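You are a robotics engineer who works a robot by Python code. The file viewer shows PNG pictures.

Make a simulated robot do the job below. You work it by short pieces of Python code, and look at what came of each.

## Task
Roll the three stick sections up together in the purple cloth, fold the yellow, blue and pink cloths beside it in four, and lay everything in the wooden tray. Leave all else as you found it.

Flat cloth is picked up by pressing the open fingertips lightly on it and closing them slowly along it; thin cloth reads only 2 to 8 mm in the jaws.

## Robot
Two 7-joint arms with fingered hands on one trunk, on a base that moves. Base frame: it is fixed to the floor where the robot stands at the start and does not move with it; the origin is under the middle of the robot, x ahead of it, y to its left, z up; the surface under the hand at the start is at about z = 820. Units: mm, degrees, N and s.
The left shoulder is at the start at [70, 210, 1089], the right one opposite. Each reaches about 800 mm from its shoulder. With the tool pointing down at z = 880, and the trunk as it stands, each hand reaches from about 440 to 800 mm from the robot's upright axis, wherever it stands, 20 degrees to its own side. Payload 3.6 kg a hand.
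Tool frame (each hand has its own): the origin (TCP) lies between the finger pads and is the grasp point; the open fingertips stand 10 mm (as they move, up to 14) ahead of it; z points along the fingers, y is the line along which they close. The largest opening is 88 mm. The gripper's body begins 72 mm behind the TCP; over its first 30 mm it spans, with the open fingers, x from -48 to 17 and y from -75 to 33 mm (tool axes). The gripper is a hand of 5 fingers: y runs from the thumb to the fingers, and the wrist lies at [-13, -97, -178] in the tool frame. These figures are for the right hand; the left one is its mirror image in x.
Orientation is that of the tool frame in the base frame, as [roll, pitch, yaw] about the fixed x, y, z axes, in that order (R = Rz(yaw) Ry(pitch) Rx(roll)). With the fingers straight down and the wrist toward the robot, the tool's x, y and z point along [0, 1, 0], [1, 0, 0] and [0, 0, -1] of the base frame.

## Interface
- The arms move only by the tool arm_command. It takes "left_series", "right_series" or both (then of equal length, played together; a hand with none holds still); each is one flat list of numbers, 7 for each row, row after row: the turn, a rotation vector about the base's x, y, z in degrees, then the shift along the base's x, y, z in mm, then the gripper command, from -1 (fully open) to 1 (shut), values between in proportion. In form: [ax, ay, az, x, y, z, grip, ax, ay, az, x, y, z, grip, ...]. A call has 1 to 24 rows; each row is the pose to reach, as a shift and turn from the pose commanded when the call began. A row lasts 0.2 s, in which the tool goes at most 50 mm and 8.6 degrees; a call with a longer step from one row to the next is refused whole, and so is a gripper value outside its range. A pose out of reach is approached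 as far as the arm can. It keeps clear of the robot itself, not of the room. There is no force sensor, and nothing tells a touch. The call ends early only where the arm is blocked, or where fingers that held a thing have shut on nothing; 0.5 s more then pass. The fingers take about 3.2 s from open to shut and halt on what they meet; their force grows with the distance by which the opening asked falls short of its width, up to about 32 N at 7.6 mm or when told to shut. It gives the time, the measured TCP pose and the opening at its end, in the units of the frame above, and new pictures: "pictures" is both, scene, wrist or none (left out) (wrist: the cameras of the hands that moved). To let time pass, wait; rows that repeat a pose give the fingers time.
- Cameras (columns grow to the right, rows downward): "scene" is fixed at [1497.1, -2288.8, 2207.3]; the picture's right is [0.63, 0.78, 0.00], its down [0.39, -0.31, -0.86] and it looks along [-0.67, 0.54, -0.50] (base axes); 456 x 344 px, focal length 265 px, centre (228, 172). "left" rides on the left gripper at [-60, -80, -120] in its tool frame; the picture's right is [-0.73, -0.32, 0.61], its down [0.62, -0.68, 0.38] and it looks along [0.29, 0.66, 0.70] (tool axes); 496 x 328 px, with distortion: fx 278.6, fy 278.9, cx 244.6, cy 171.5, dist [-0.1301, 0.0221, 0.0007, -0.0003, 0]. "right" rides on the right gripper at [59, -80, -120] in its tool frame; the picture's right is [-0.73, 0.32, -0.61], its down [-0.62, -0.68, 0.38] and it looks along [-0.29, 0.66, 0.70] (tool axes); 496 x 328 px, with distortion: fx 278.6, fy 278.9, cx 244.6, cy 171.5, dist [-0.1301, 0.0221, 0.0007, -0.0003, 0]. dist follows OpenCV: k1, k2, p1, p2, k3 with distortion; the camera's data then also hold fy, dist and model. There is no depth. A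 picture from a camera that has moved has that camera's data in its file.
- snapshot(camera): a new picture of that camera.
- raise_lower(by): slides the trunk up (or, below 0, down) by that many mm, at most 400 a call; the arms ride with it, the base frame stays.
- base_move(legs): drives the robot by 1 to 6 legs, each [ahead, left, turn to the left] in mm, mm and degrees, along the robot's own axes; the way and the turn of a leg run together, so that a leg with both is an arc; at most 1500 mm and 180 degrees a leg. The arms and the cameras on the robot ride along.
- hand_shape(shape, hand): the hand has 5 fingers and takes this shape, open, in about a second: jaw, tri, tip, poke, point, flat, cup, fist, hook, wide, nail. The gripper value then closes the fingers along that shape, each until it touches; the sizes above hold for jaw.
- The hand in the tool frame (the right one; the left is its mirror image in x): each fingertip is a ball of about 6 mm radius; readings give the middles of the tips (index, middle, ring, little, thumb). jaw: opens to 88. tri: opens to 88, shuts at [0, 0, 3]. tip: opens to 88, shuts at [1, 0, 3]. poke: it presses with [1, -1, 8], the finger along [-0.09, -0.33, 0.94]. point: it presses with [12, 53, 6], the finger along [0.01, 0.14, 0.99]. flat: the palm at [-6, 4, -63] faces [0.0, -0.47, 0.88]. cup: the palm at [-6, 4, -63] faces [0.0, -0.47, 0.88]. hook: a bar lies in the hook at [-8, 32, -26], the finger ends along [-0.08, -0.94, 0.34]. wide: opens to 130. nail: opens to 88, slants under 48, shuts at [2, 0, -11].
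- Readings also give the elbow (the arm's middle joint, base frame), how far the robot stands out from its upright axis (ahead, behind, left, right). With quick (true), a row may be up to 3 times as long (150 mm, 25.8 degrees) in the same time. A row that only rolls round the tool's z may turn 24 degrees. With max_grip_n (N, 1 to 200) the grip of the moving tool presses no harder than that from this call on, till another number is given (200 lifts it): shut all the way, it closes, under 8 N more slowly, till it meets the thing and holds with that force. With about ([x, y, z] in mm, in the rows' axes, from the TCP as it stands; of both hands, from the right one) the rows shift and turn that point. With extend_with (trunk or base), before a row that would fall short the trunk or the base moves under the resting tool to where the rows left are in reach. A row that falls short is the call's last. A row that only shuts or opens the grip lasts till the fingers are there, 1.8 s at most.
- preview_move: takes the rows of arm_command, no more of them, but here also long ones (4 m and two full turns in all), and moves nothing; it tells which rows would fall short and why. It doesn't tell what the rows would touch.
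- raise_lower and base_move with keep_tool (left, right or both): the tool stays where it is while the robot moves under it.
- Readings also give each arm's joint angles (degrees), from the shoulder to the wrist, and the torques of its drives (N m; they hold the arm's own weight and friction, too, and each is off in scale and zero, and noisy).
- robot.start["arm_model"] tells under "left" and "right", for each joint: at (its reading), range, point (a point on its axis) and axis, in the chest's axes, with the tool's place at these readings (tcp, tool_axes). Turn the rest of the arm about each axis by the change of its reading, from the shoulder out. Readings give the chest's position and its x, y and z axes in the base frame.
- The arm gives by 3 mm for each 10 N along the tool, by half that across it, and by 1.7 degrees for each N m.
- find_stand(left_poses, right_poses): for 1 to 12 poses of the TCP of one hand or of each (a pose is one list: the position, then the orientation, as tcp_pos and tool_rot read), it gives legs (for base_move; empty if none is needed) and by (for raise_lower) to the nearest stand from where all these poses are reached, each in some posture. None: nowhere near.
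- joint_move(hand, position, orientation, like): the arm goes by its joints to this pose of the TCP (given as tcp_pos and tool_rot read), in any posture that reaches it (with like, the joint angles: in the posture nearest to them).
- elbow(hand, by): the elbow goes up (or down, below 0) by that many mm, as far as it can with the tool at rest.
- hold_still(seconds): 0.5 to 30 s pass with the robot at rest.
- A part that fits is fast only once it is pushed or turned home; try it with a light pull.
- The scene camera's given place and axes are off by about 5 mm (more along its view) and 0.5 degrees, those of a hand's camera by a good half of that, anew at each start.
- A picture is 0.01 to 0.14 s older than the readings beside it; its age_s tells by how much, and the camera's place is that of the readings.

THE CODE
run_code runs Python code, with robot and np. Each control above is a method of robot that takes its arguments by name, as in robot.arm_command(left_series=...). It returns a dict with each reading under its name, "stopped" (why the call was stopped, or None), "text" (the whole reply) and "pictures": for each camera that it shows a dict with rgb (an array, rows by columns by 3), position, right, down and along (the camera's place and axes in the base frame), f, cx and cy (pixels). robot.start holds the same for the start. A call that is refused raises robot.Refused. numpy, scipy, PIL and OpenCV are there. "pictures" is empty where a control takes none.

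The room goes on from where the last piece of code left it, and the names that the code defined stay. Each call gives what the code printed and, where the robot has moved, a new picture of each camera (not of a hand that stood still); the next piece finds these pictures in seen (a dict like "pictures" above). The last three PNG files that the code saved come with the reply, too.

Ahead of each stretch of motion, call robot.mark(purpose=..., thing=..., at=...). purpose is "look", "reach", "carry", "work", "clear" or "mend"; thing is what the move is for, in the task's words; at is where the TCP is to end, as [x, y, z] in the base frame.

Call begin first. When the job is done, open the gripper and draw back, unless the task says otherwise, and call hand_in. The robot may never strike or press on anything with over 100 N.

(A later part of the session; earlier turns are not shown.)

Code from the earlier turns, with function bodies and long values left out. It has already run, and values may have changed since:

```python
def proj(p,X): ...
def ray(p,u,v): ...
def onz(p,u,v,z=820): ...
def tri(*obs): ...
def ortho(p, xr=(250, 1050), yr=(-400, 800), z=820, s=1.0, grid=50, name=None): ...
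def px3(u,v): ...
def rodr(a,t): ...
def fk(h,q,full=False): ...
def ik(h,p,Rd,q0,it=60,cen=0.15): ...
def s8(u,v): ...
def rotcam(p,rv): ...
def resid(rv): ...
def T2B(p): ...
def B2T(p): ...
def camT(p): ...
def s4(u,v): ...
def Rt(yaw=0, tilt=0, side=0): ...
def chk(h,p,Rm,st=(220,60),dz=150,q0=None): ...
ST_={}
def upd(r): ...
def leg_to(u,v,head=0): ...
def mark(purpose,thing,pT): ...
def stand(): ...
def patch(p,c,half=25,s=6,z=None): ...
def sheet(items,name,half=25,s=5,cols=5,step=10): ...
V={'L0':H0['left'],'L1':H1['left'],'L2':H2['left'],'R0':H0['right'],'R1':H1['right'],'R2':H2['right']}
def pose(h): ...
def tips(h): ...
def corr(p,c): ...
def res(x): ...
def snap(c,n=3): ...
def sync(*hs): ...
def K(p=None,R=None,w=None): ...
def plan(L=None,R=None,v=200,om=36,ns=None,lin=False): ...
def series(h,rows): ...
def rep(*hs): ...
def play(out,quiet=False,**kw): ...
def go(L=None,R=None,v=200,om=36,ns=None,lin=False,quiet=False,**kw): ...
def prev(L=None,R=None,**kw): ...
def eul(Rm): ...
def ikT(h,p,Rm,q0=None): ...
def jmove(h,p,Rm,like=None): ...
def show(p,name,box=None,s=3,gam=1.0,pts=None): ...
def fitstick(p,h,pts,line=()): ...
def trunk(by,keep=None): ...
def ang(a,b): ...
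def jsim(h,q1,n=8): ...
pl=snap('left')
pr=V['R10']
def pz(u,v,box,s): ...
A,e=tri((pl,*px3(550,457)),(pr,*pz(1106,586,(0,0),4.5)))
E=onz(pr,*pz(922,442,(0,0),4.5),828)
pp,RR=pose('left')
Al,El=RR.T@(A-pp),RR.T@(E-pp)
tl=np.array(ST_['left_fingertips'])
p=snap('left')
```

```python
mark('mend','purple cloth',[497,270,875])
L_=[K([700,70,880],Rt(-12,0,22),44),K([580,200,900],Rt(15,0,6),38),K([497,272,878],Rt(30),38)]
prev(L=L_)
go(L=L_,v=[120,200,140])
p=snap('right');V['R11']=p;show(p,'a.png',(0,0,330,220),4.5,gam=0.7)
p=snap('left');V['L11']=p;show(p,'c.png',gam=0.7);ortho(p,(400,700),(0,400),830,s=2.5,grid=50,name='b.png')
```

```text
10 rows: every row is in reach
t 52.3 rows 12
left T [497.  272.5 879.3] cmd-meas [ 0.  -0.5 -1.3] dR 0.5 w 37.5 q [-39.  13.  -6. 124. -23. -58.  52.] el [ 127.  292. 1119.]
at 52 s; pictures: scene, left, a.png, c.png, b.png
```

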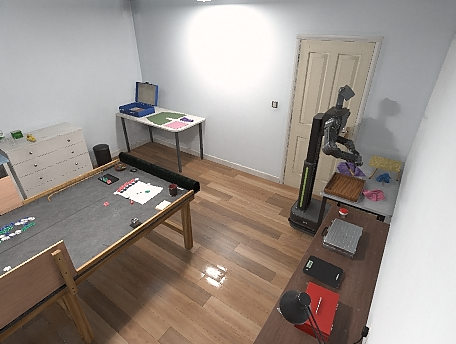

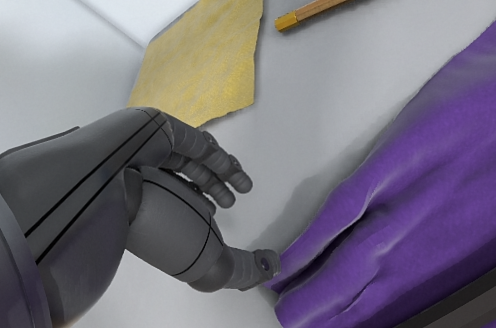

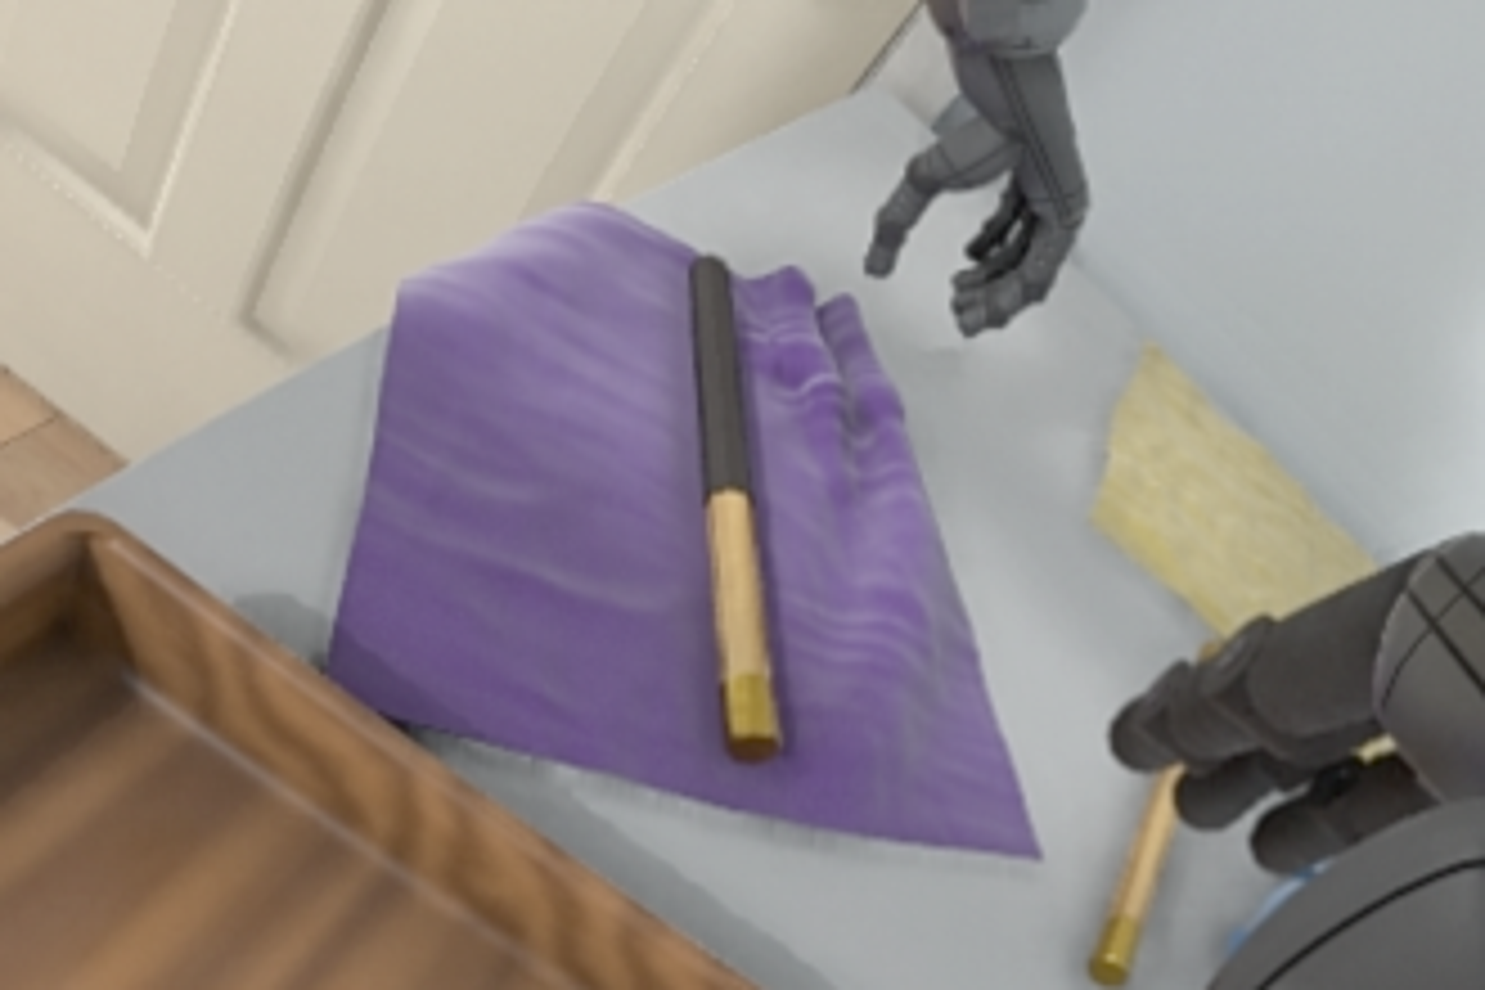

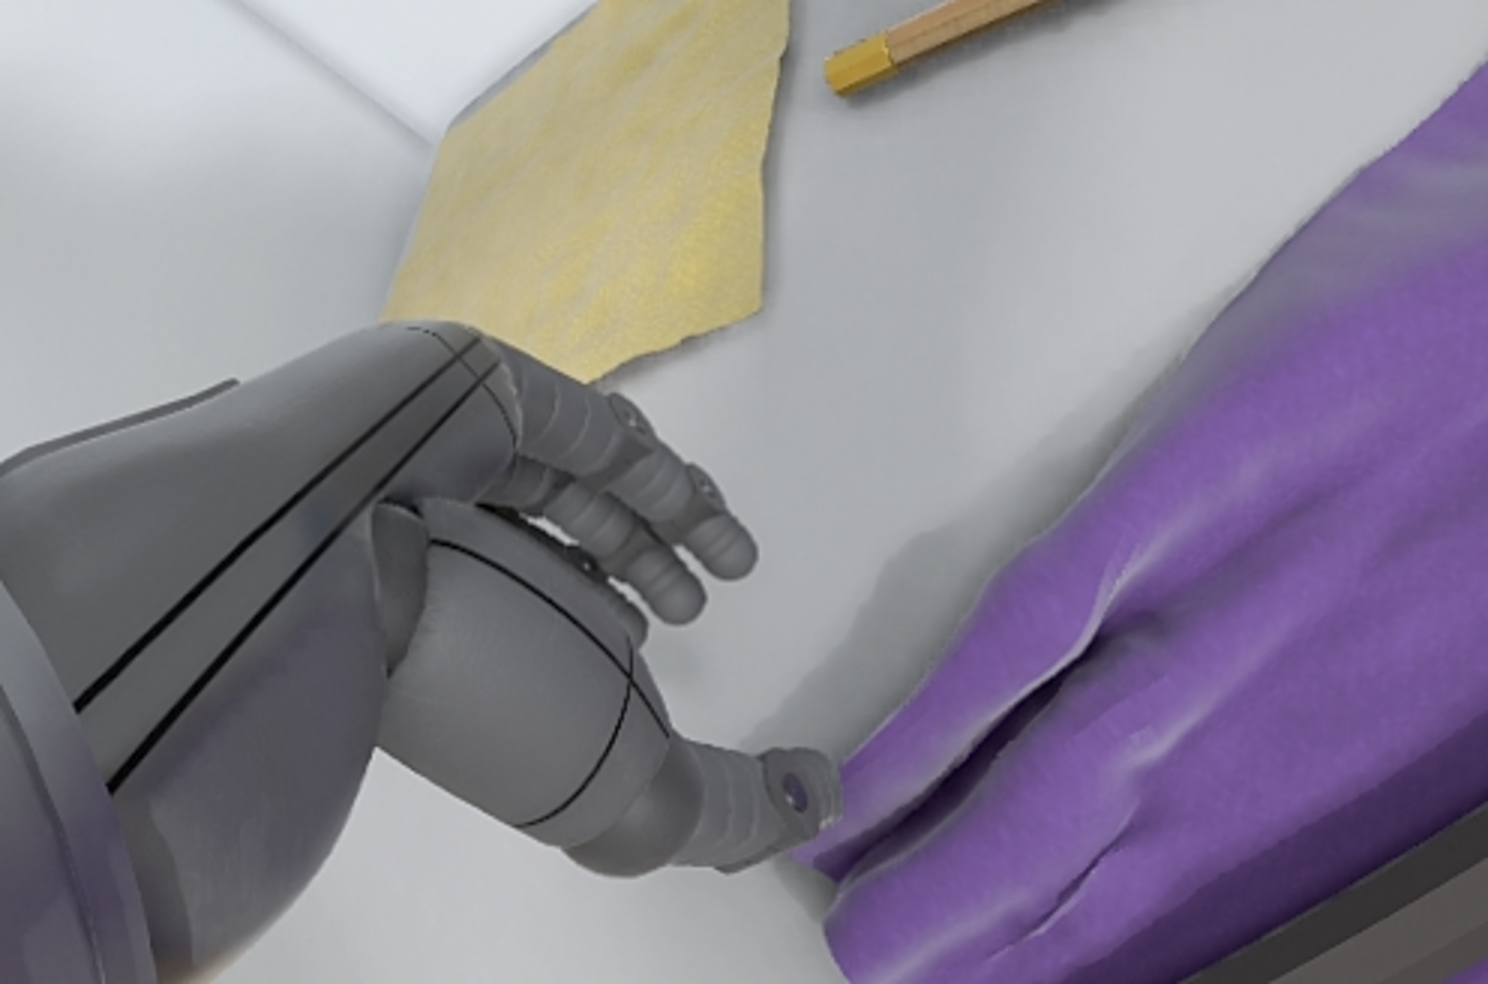

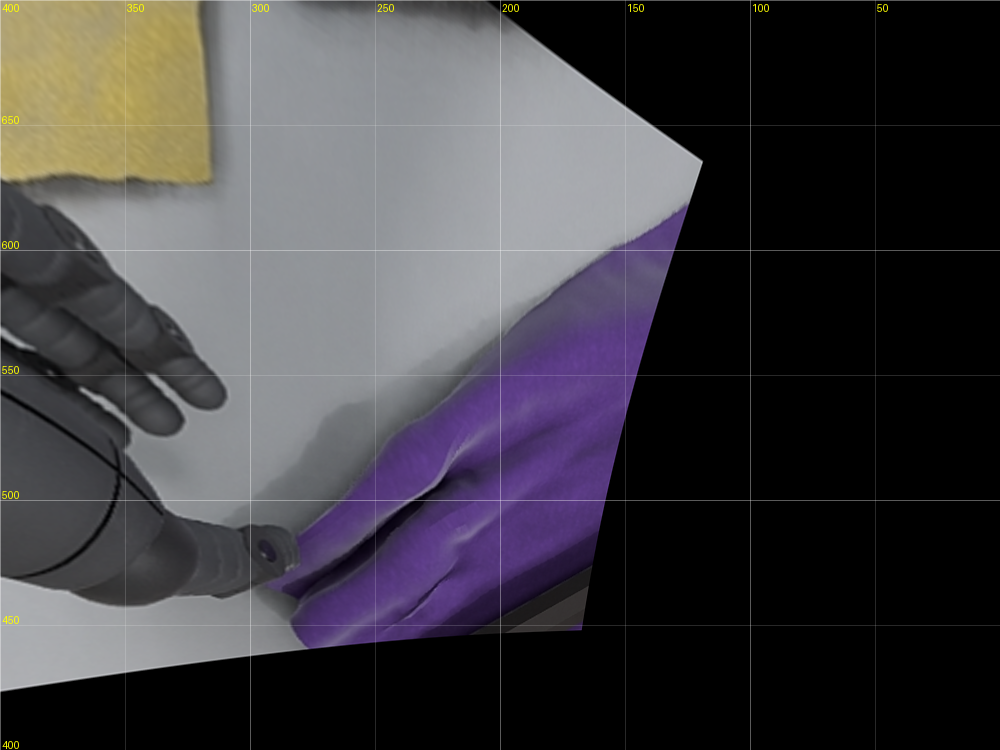

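```python
go(L=[K([493,259,855],Rt(38),28),K([492,259,832])],v=[100,50],quiet=True)
p=snap('left');show(p,'c.png',(150,120,400,328),4,gam=0.7)
go(L=[K(w=0)],ns=[6],lin=True,max_grip_n=10)
print(ST_['left_fingertips'])
p=snap('right');show(p,'a.png',(100,20,280,160),7,gam=0.7)
p=snap('left');show(p,'b.png',(150,120,400,328),4,gam=0.7)
```

```text
t 56.1 rows 6
left T [491.6 259.3 832.9] cmd-meas [ 0.4 -0.3 -0.9] dR 0.4 w 8.4 q [-35.  12. -12. 114. -32. -58.  68.] el [ 142.  284. 1107.]
[[-5.1, 7.3, 3.6], [8.8, 7.0, 2.1], [22.7, 4.8, 0.4], [36.8, 5.5, -10.1], [-0.9, -2.6, -0.3]]
at 56 s; pictures: scene, left, c.png, a.png, b.png
```

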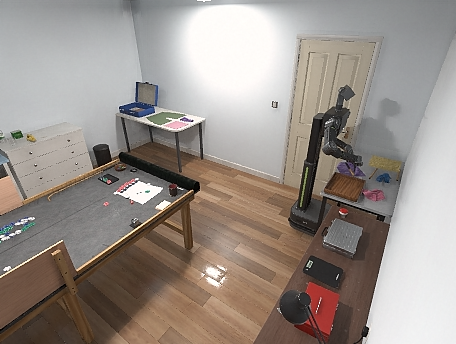

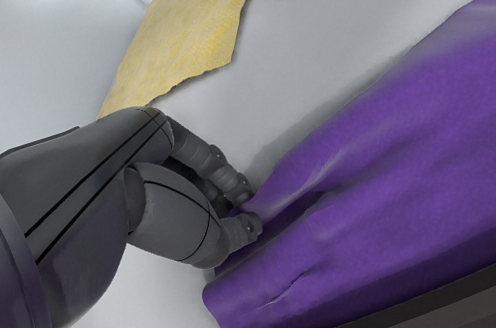

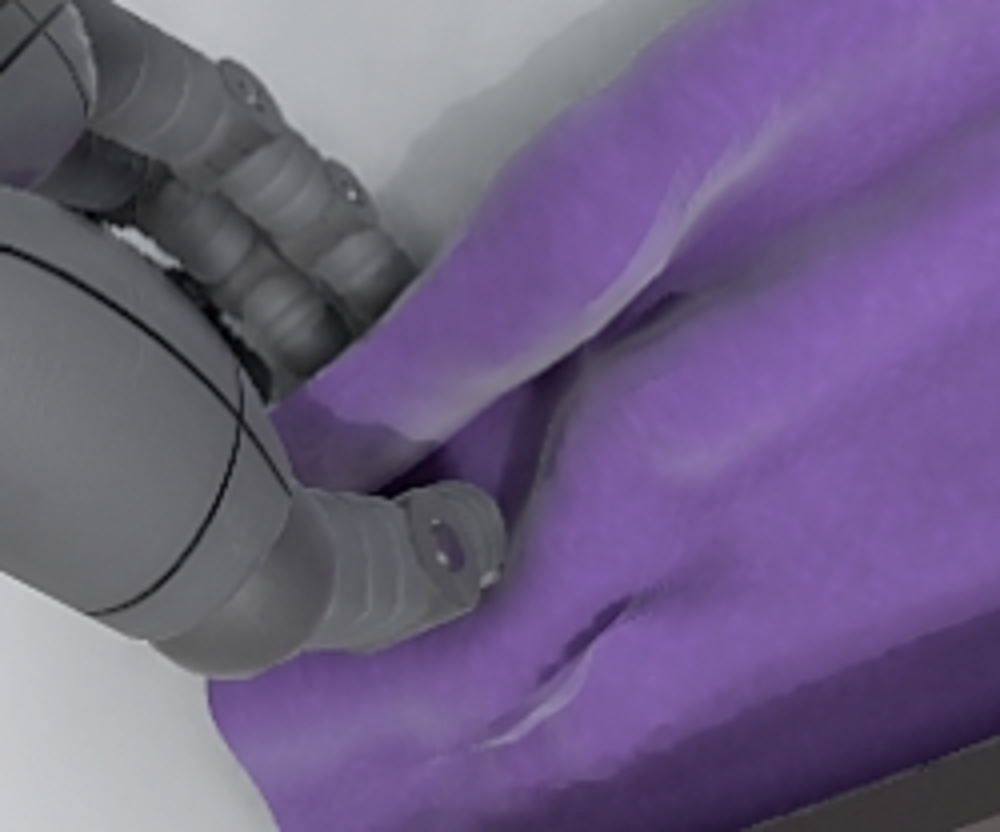

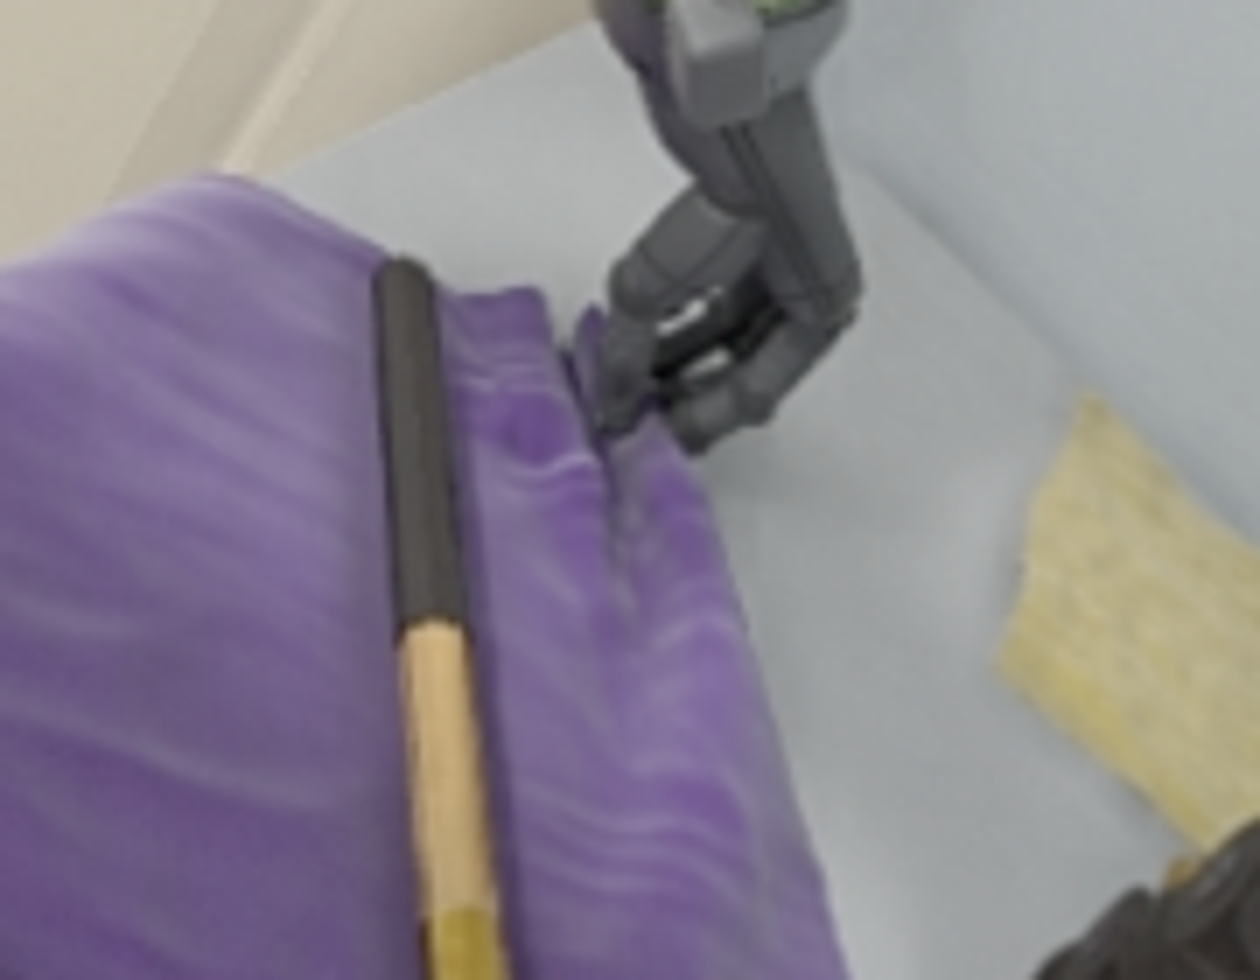

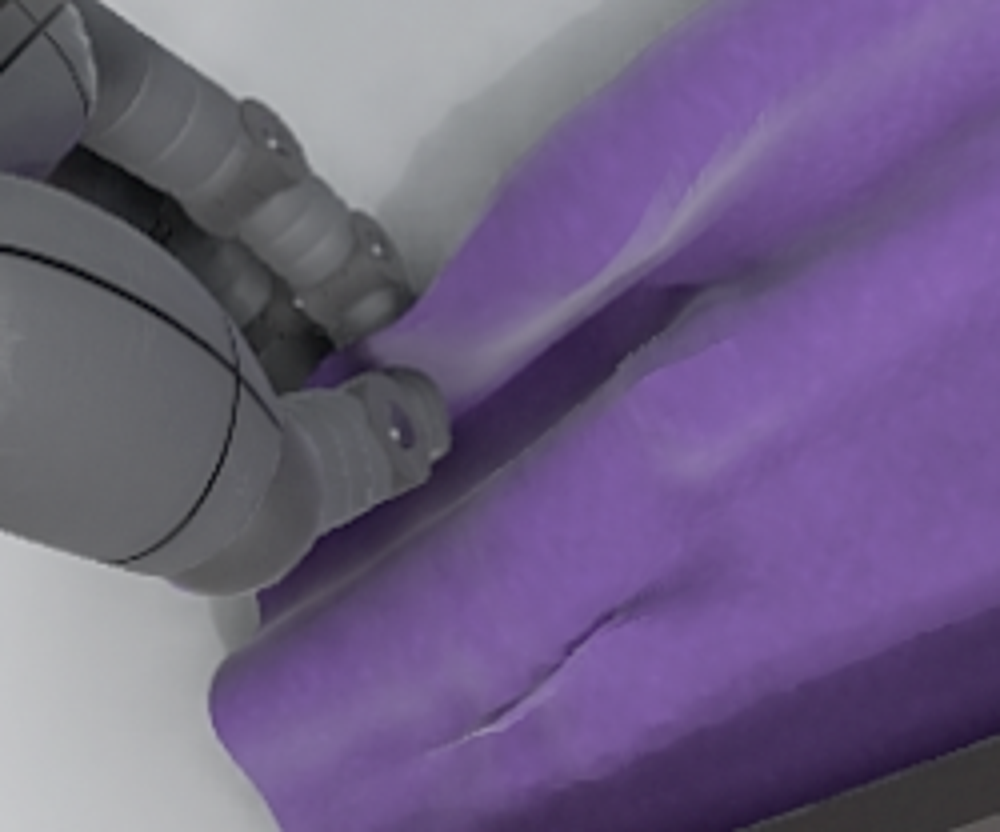

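```python
mark('mend','purple cloth',[600,280,842])
go(L=[K([535,282,842],Rt(28)),K([605,280,842],Rt(12))],v=80)
p=snap('right');show(p,'a.png',(0,0,330,220),4.5,gam=0.7)
ortho(p,(300,800),(-100,400),823,s=2,grid=50,name='b.png')
```

```text
t 58.6 rows 9
left T [604.5 280.2 843. ] cmd-meas [ 0.5 -0.2 -1. ] dR 0.5 w 5.4 q [-16.  30. -18. 105.  -4. -51.  47.] el [ 244.  372. 1103.]
at 59 s; pictures: scene, left, a.png, b.png
```

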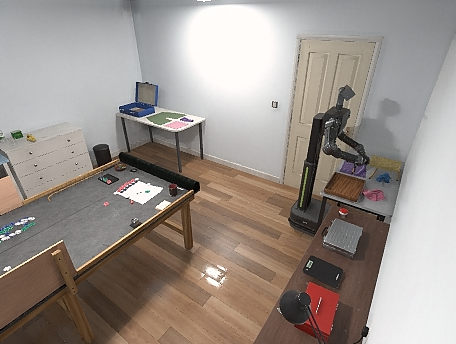

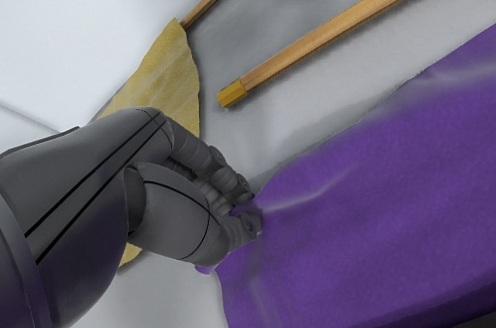

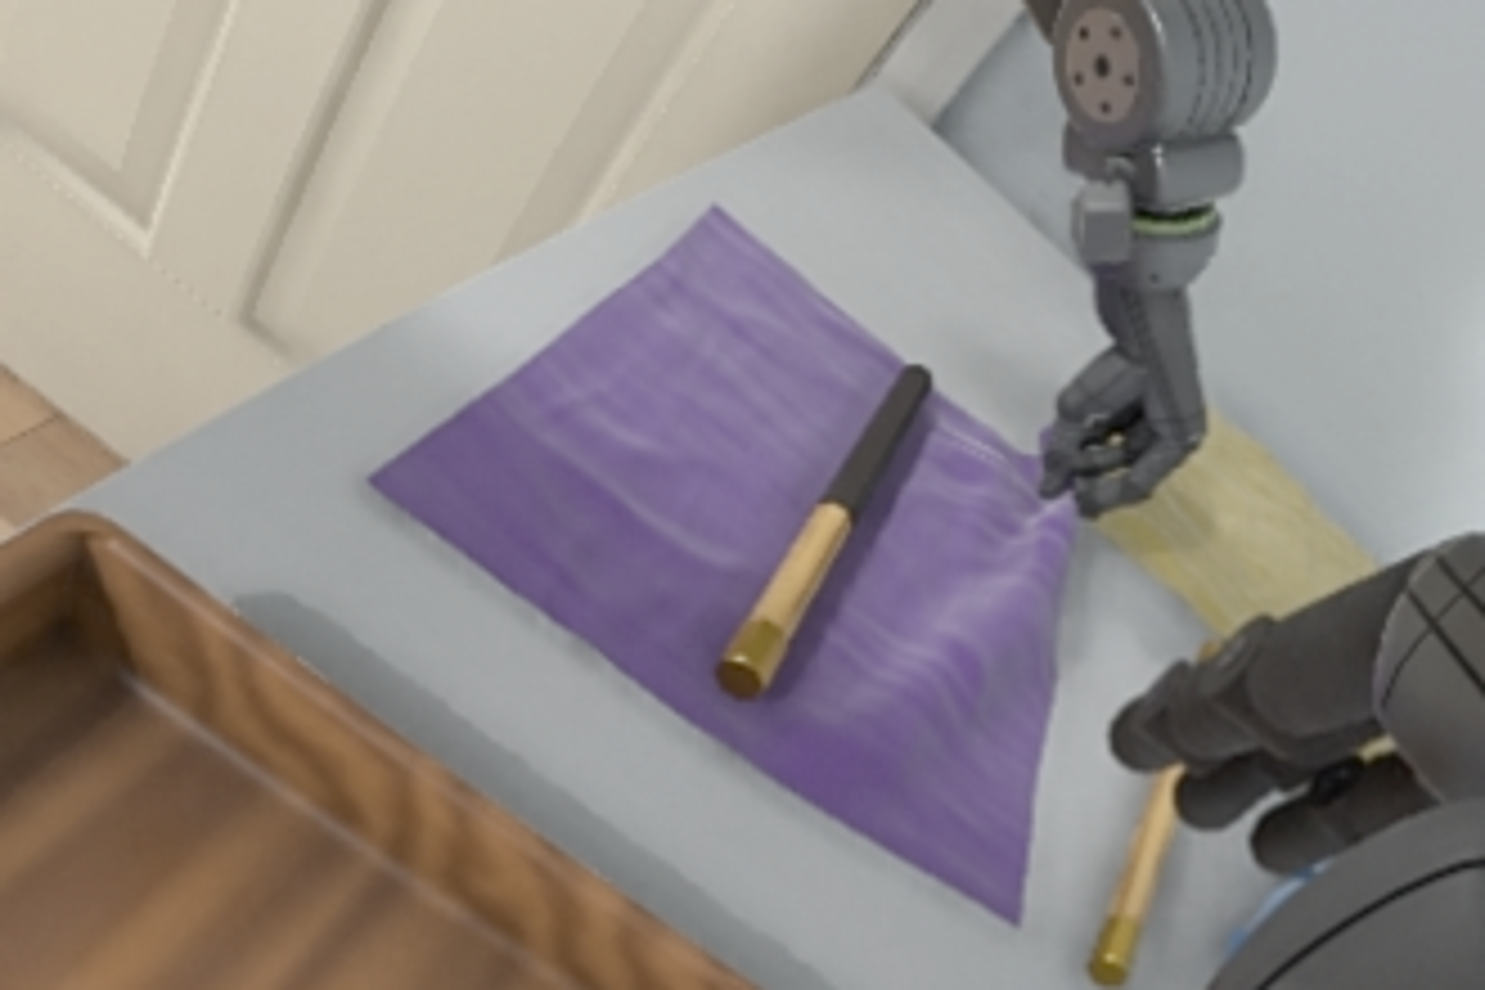

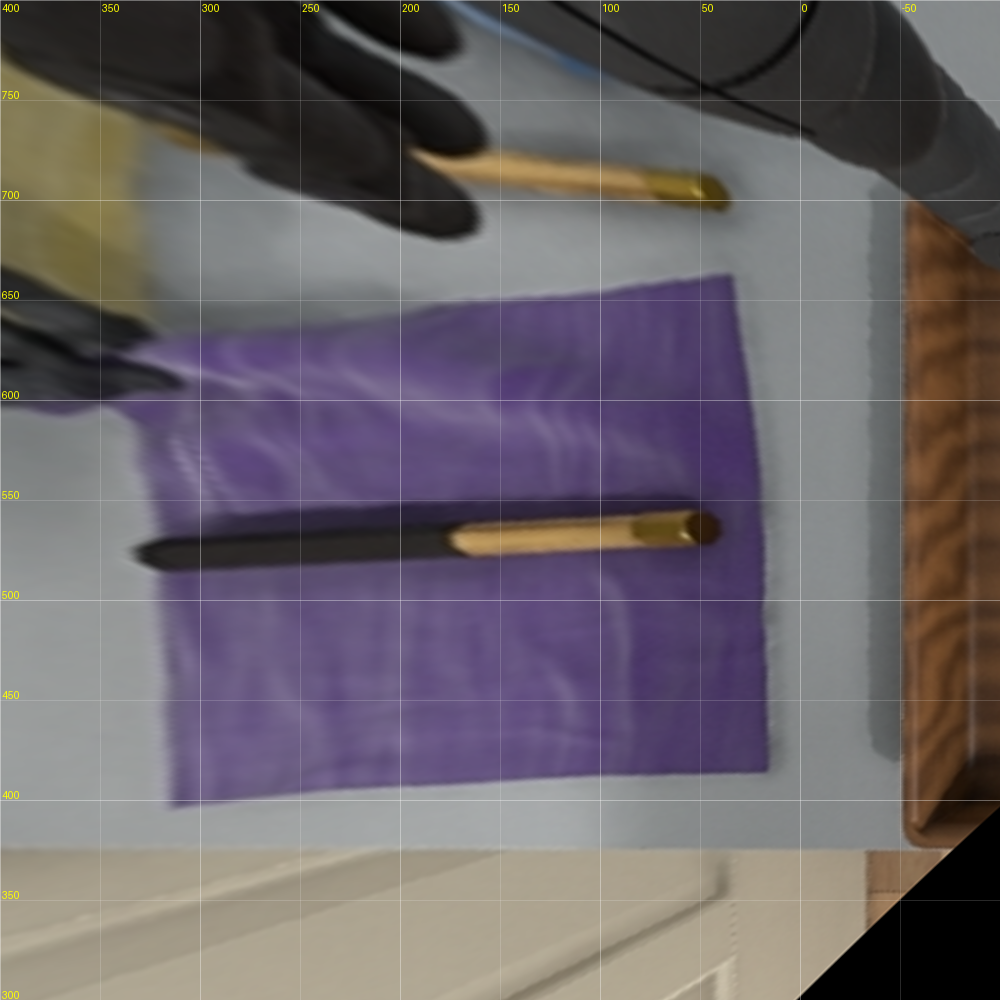

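```python
go(L=[K([619,276,833],Rt(4))],v=40,quiet=True)
go(L=[K(w=34)],ns=[6],lin=True,quiet=True)
mark('reach','second stick section',[718,164,832])
go(L=[K([620,276,872],Rt(4)),K([700,185,878],Rt(-6),38),K([717,163,862],Rt(-7))],v=[120,180,100])
p=snap('right');show(p,'a.png',(0,0,330,220),4.5,gam=0.7)
ortho(p,(300,800),(-100,400),823,s=2,grid=50,name='b.png')
p=snap('left');ortho(p,(600,850),(-20,350),828,s=3,grid=20,name='c.png')
```

```text
t 64.1 rows 8
left T [717.2 162.9 863.2] cmd-meas [-0.2  0.1 -1.2] dR 0.6 w 38.1 q [ 10.  22. -33.  90.   6. -54.  30.] el [ 366.  324. 1087.]
at 64 s; pictures: scene, left, a.png, b.png, c.png
```

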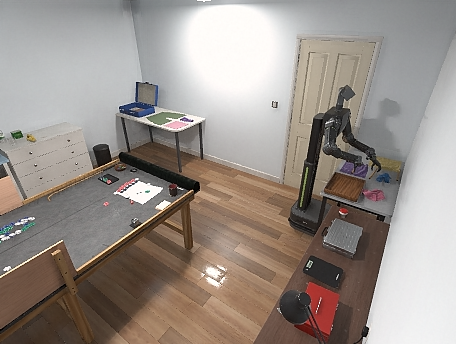

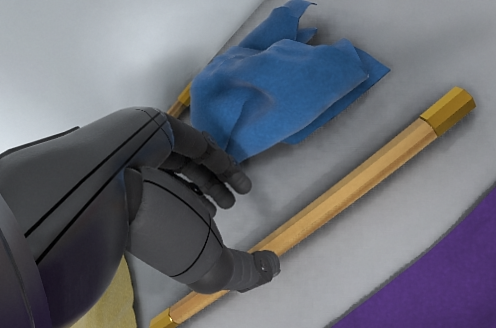

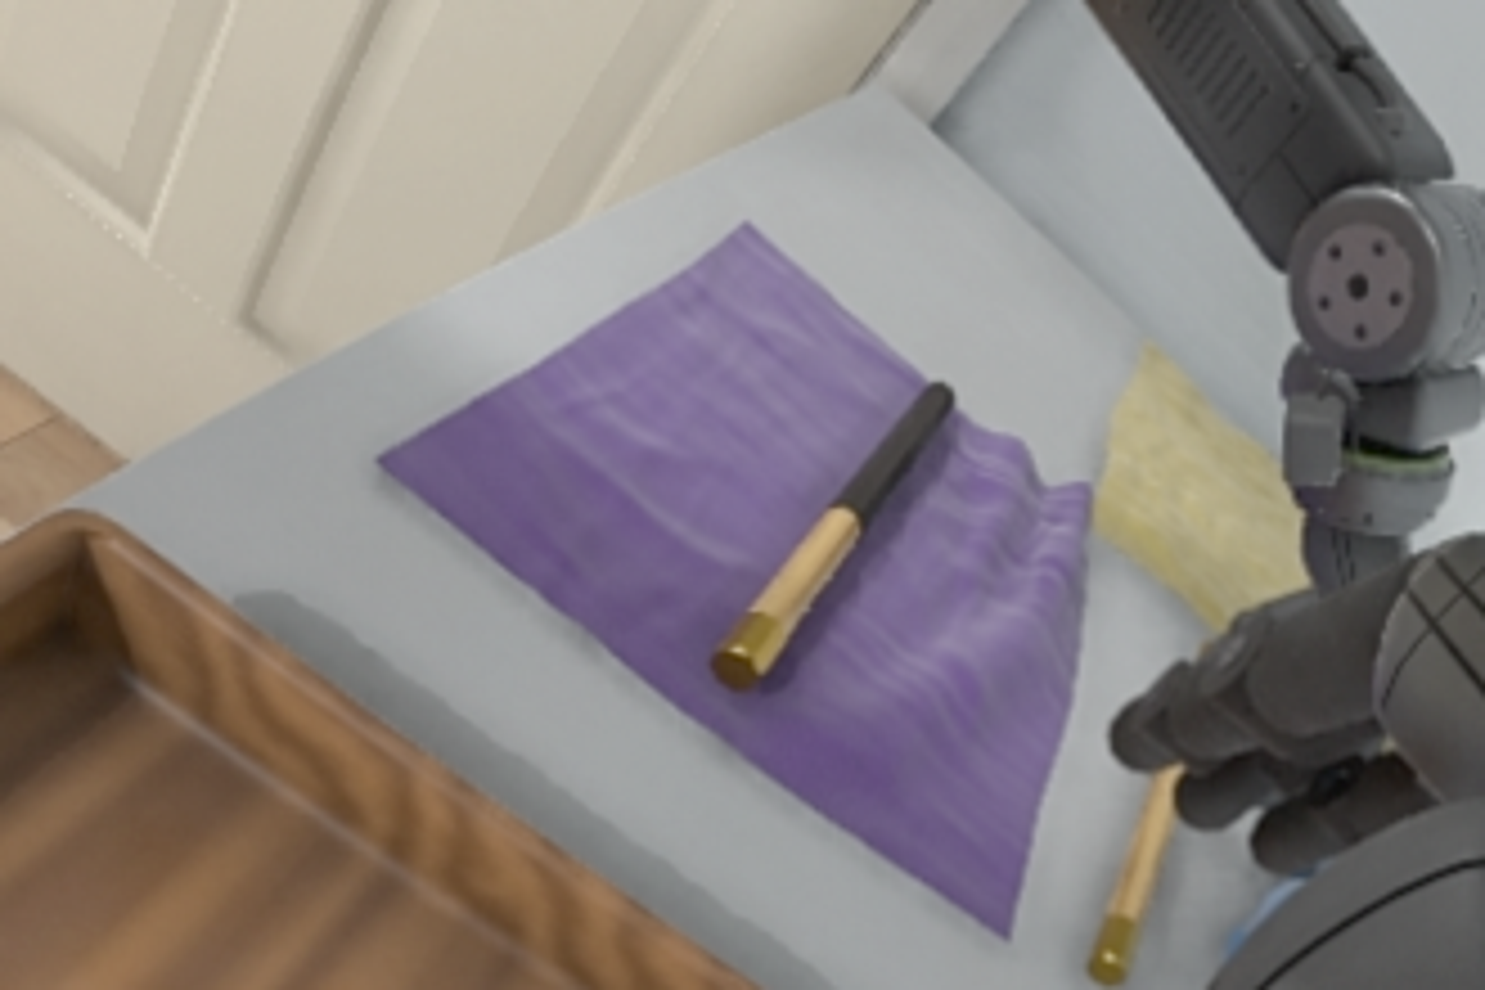

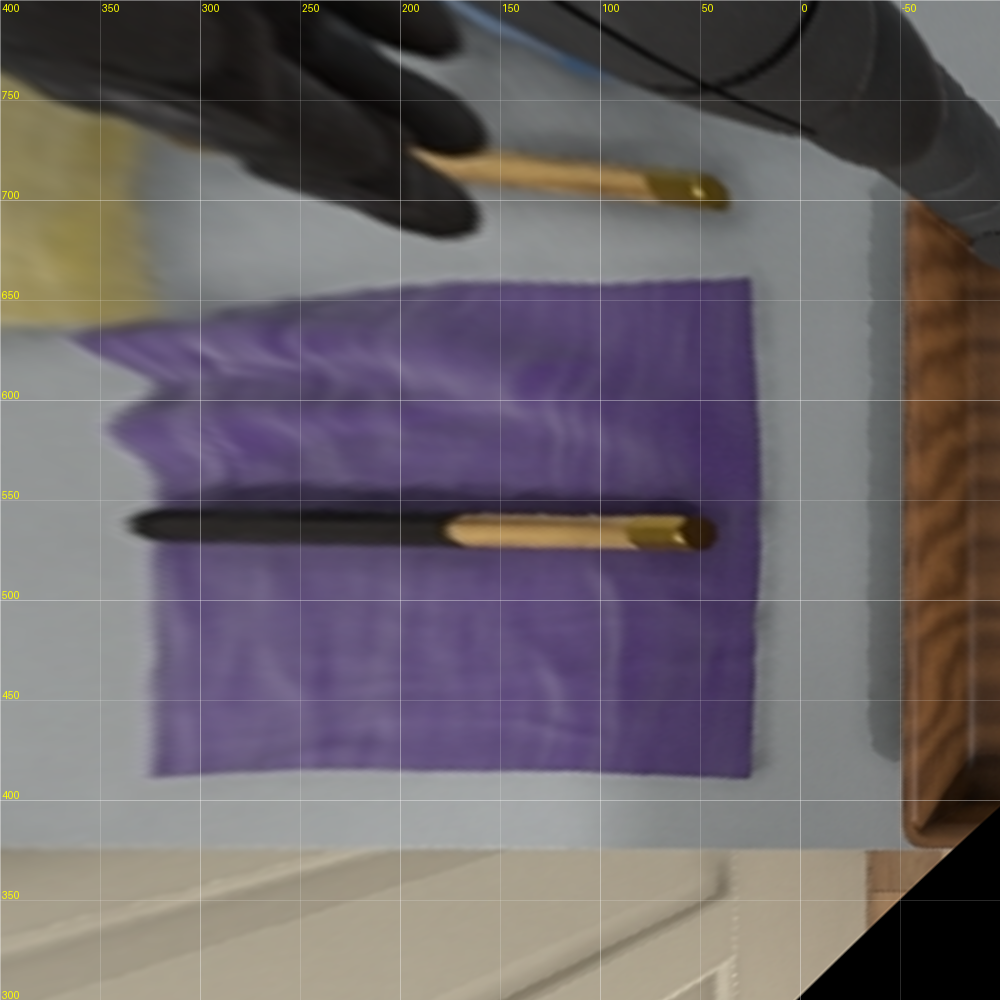

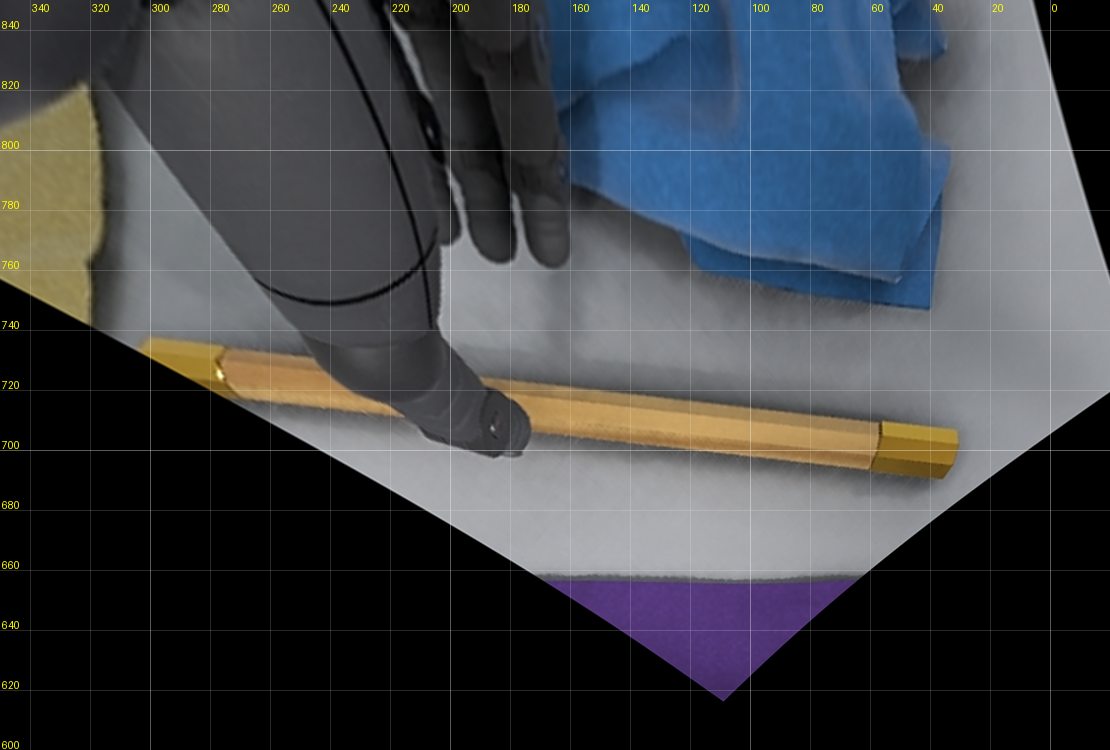

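```python
go(L=[K([714.5,166,831],Rt(-6.2),30)],v=80,quiet=True)
go(L=[K(w=0)],max_grip_n=10)
mark('carry','second stick section',[503,175,835])
go(L=[K([700,167,875],Rt(-6)),K([560,173,885],Rt(-3)),K([505,175,862],Rt(-2))],v=[110,200,110])
p=snap('left');V['L12']=p;pp,RR=pose('left')
show(p,'c.png',gam=0.7,pts=[pp+RR@np.array([t,0,3]) for t in range(-134,135,20)])
p=snap('right');show(p,'a.png',(0,0,330,220),4.5,gam=0.7)
```

```text
t 67.3 rows 1
left T [713.9 166.3 832. ] cmd-meas [ 0.6 -0.3 -1. ] dR 0.5 w 9.5 q [  9.  20. -33.  83.   4. -48.  30.] el [ 364.  316. 1084.]
t 70.0 rows 10
left T [504.4 175.1 862.6] cmd-meas [ 0.6 -0.1 -0.6] dR 0.2 w 9.2 q [-29.  30. -29. 120. -19. -52.  48.] el [ 184.  365. 1117.]
at 70 s; pictures: scene, left, c.png, a.png
```

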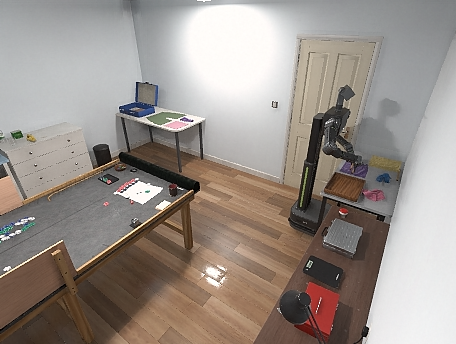

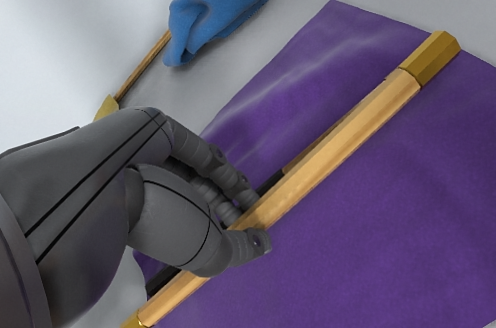

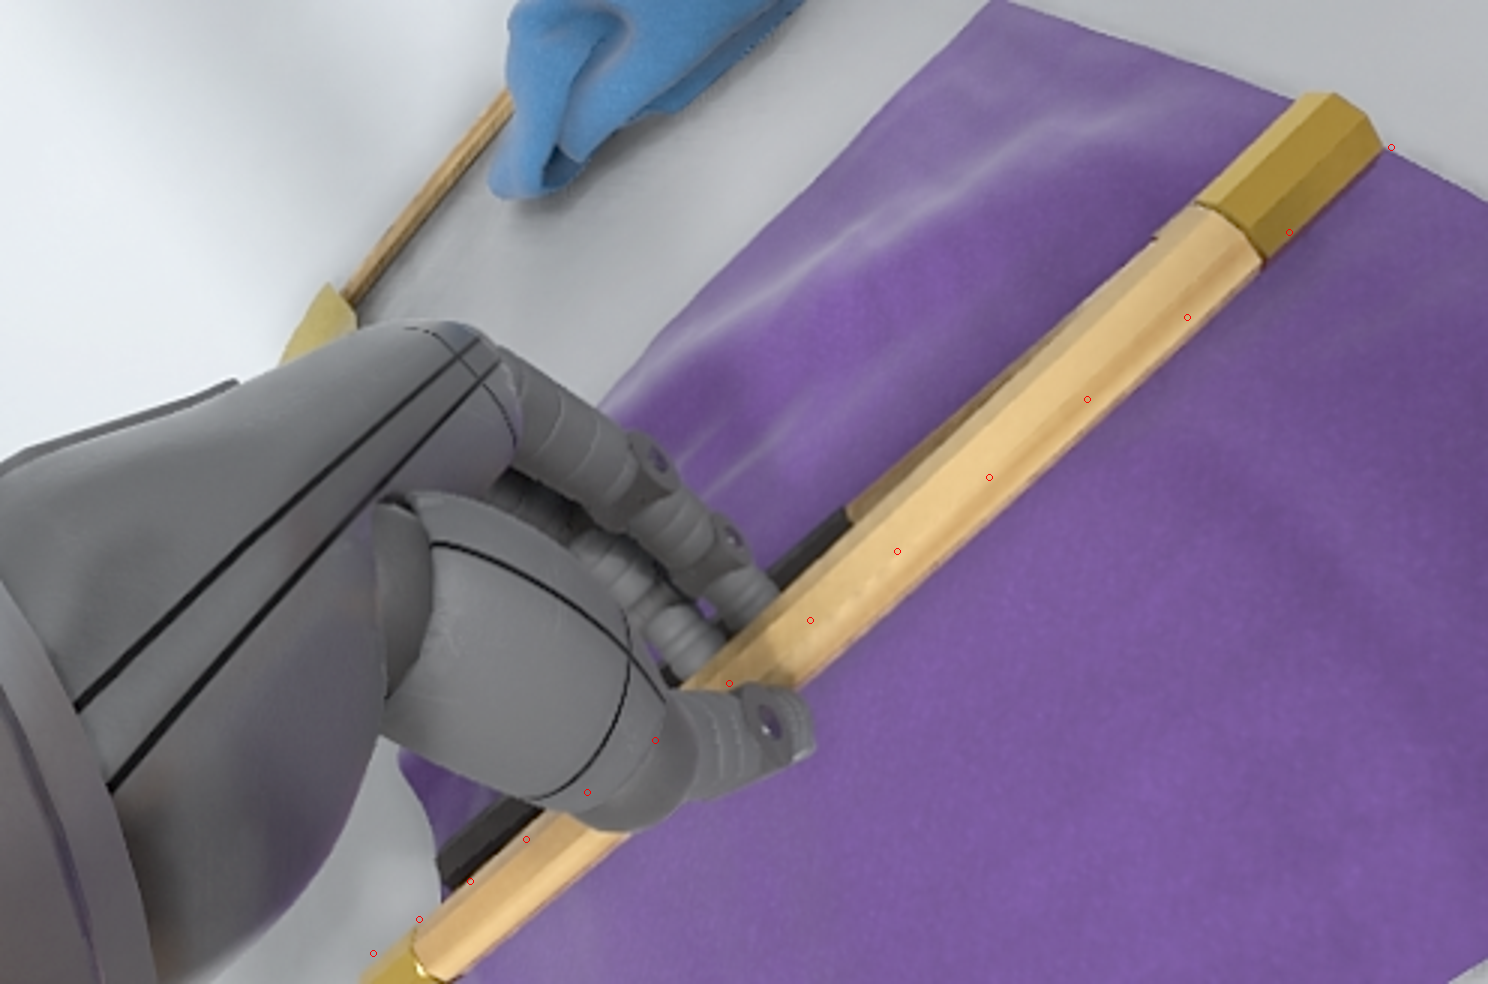

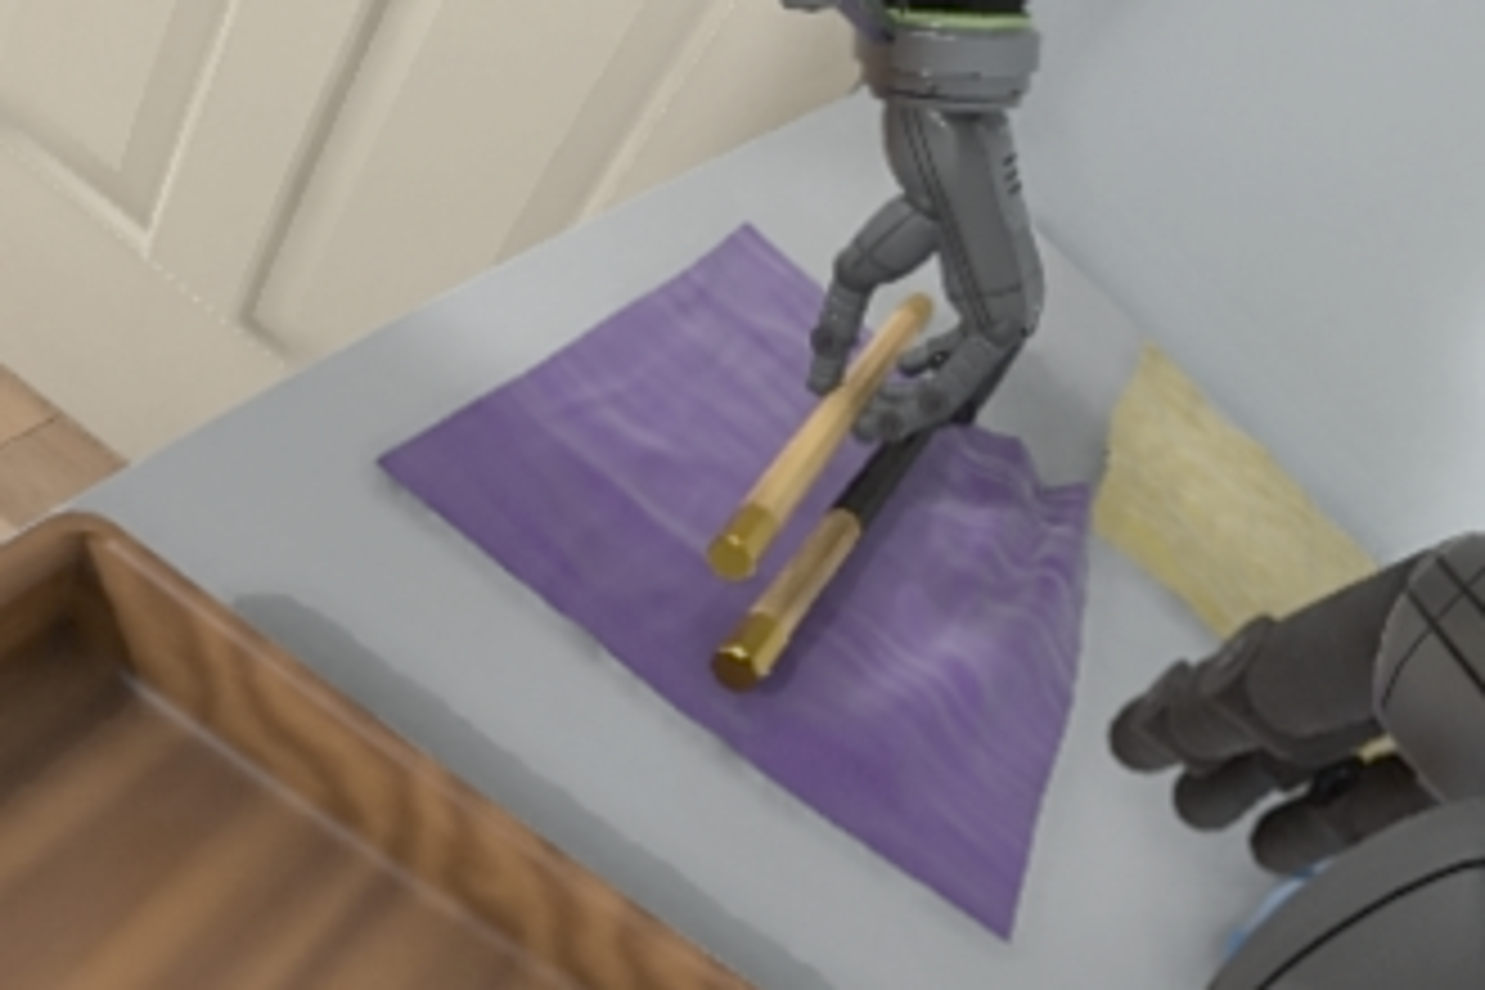

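```python
pr=snap('right')
A,e=tri((V['L12'],*px3(1340,124)),(pr,*pz(733,556,(0,0),4.5)));print(A,e)
B,e=tri((V['L12'],*px3(435,958)),(pr,*pz(907,322,(0,0),4.5)));print(B,e)
x=fitstick(V['L12'],'left',[(-133,(1343,122)),(-108,(1230,232)),(110,(436,955))],[(760,660),(590,826)])
```

```text
[508.4  43.9 863.3] [2.0488865405402055, 2.0488865405402064]
[501.7 285.8 854.6] [1.070850873671119, 1.070850873671143]
off [-0.9  0.1  5.5] yaw 3.852477378367539 pitch 1.4692666182300433 [-0.1 -0.3 -0.3 -0.2 -0.2  0.   2.   1.5  0.   1.2]
at 70 s; pictures: none, as the robot has not moved
```

```python
go(L=[K([502,177,845],Rt(-3.7,0,1.5)),K([502,177,834.5])],v=[80,40],quiet=True)
mark('clear','second stick section',[500,177,880])
go(L=[K(w=24)],quiet=True)
go(L=[K([500,177,875])],v=120)
p=snap('right');ortho(p,(380,700),(-20,380),829,s=2.5,grid=20,name='b.png')
for pp_,uvs in((V['R9'],[(1020,167),(1120,85),(1225,3)]),(V['L11'],[(212,3),(320,72),(428,142)]),(V['L2'],[])):
    for uv in uvs:
        d=ray(pp_,*px3(*uv));print(pp_['position'],d[:2]/np.linalg.norm(d[:2])*100,np.degrees(np.arctan2(d[1],d[0])))
def vline(*obs):
    A=np.zeros((2,2));b=np.zeros(2)
    for p,uv in obs:
        d=ray(p,*uv)[:2];d/=np.linalg.norm(d);M=np.eye(2)-np.outer(d,d);A+=M;b+=M@p['position'][:2]
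    return np.linalg.solve(A,b)
print(vline((V['R9'],px3(1120,85)),(V['L11'],px3(320,72))))
```

```text
t 74.1 rows 2
left T [499.5 177.2 875.9] cmd-meas [ 0.5 -0.2 -0.9] dR 0.1 w 24.0 q [-29.  31. -30. 123. -19. -55.  47.] el [ 184.  374. 1122.]
[ 501.3 -255.5 1120.8] [44.8 89.4] 63.4122749478435
[ 501.3 -255.5 1120.8] [44.4 89.6] 63.6359393936894
[ 501.3 -255.5 1120.8] [44.3 89.6] 63.69845332956626
[458.5 179.2 995.2] [69.8 71.6] 45.70822011775107
[458.5 179.2 995.2] [70.4 71. ] 45.261890348758335
[458.5 179.2 995.2] [71.  70.4] 44.75071993228542
[975.1 700.6]
at 74 s; pictures: scene, left, b.png
```

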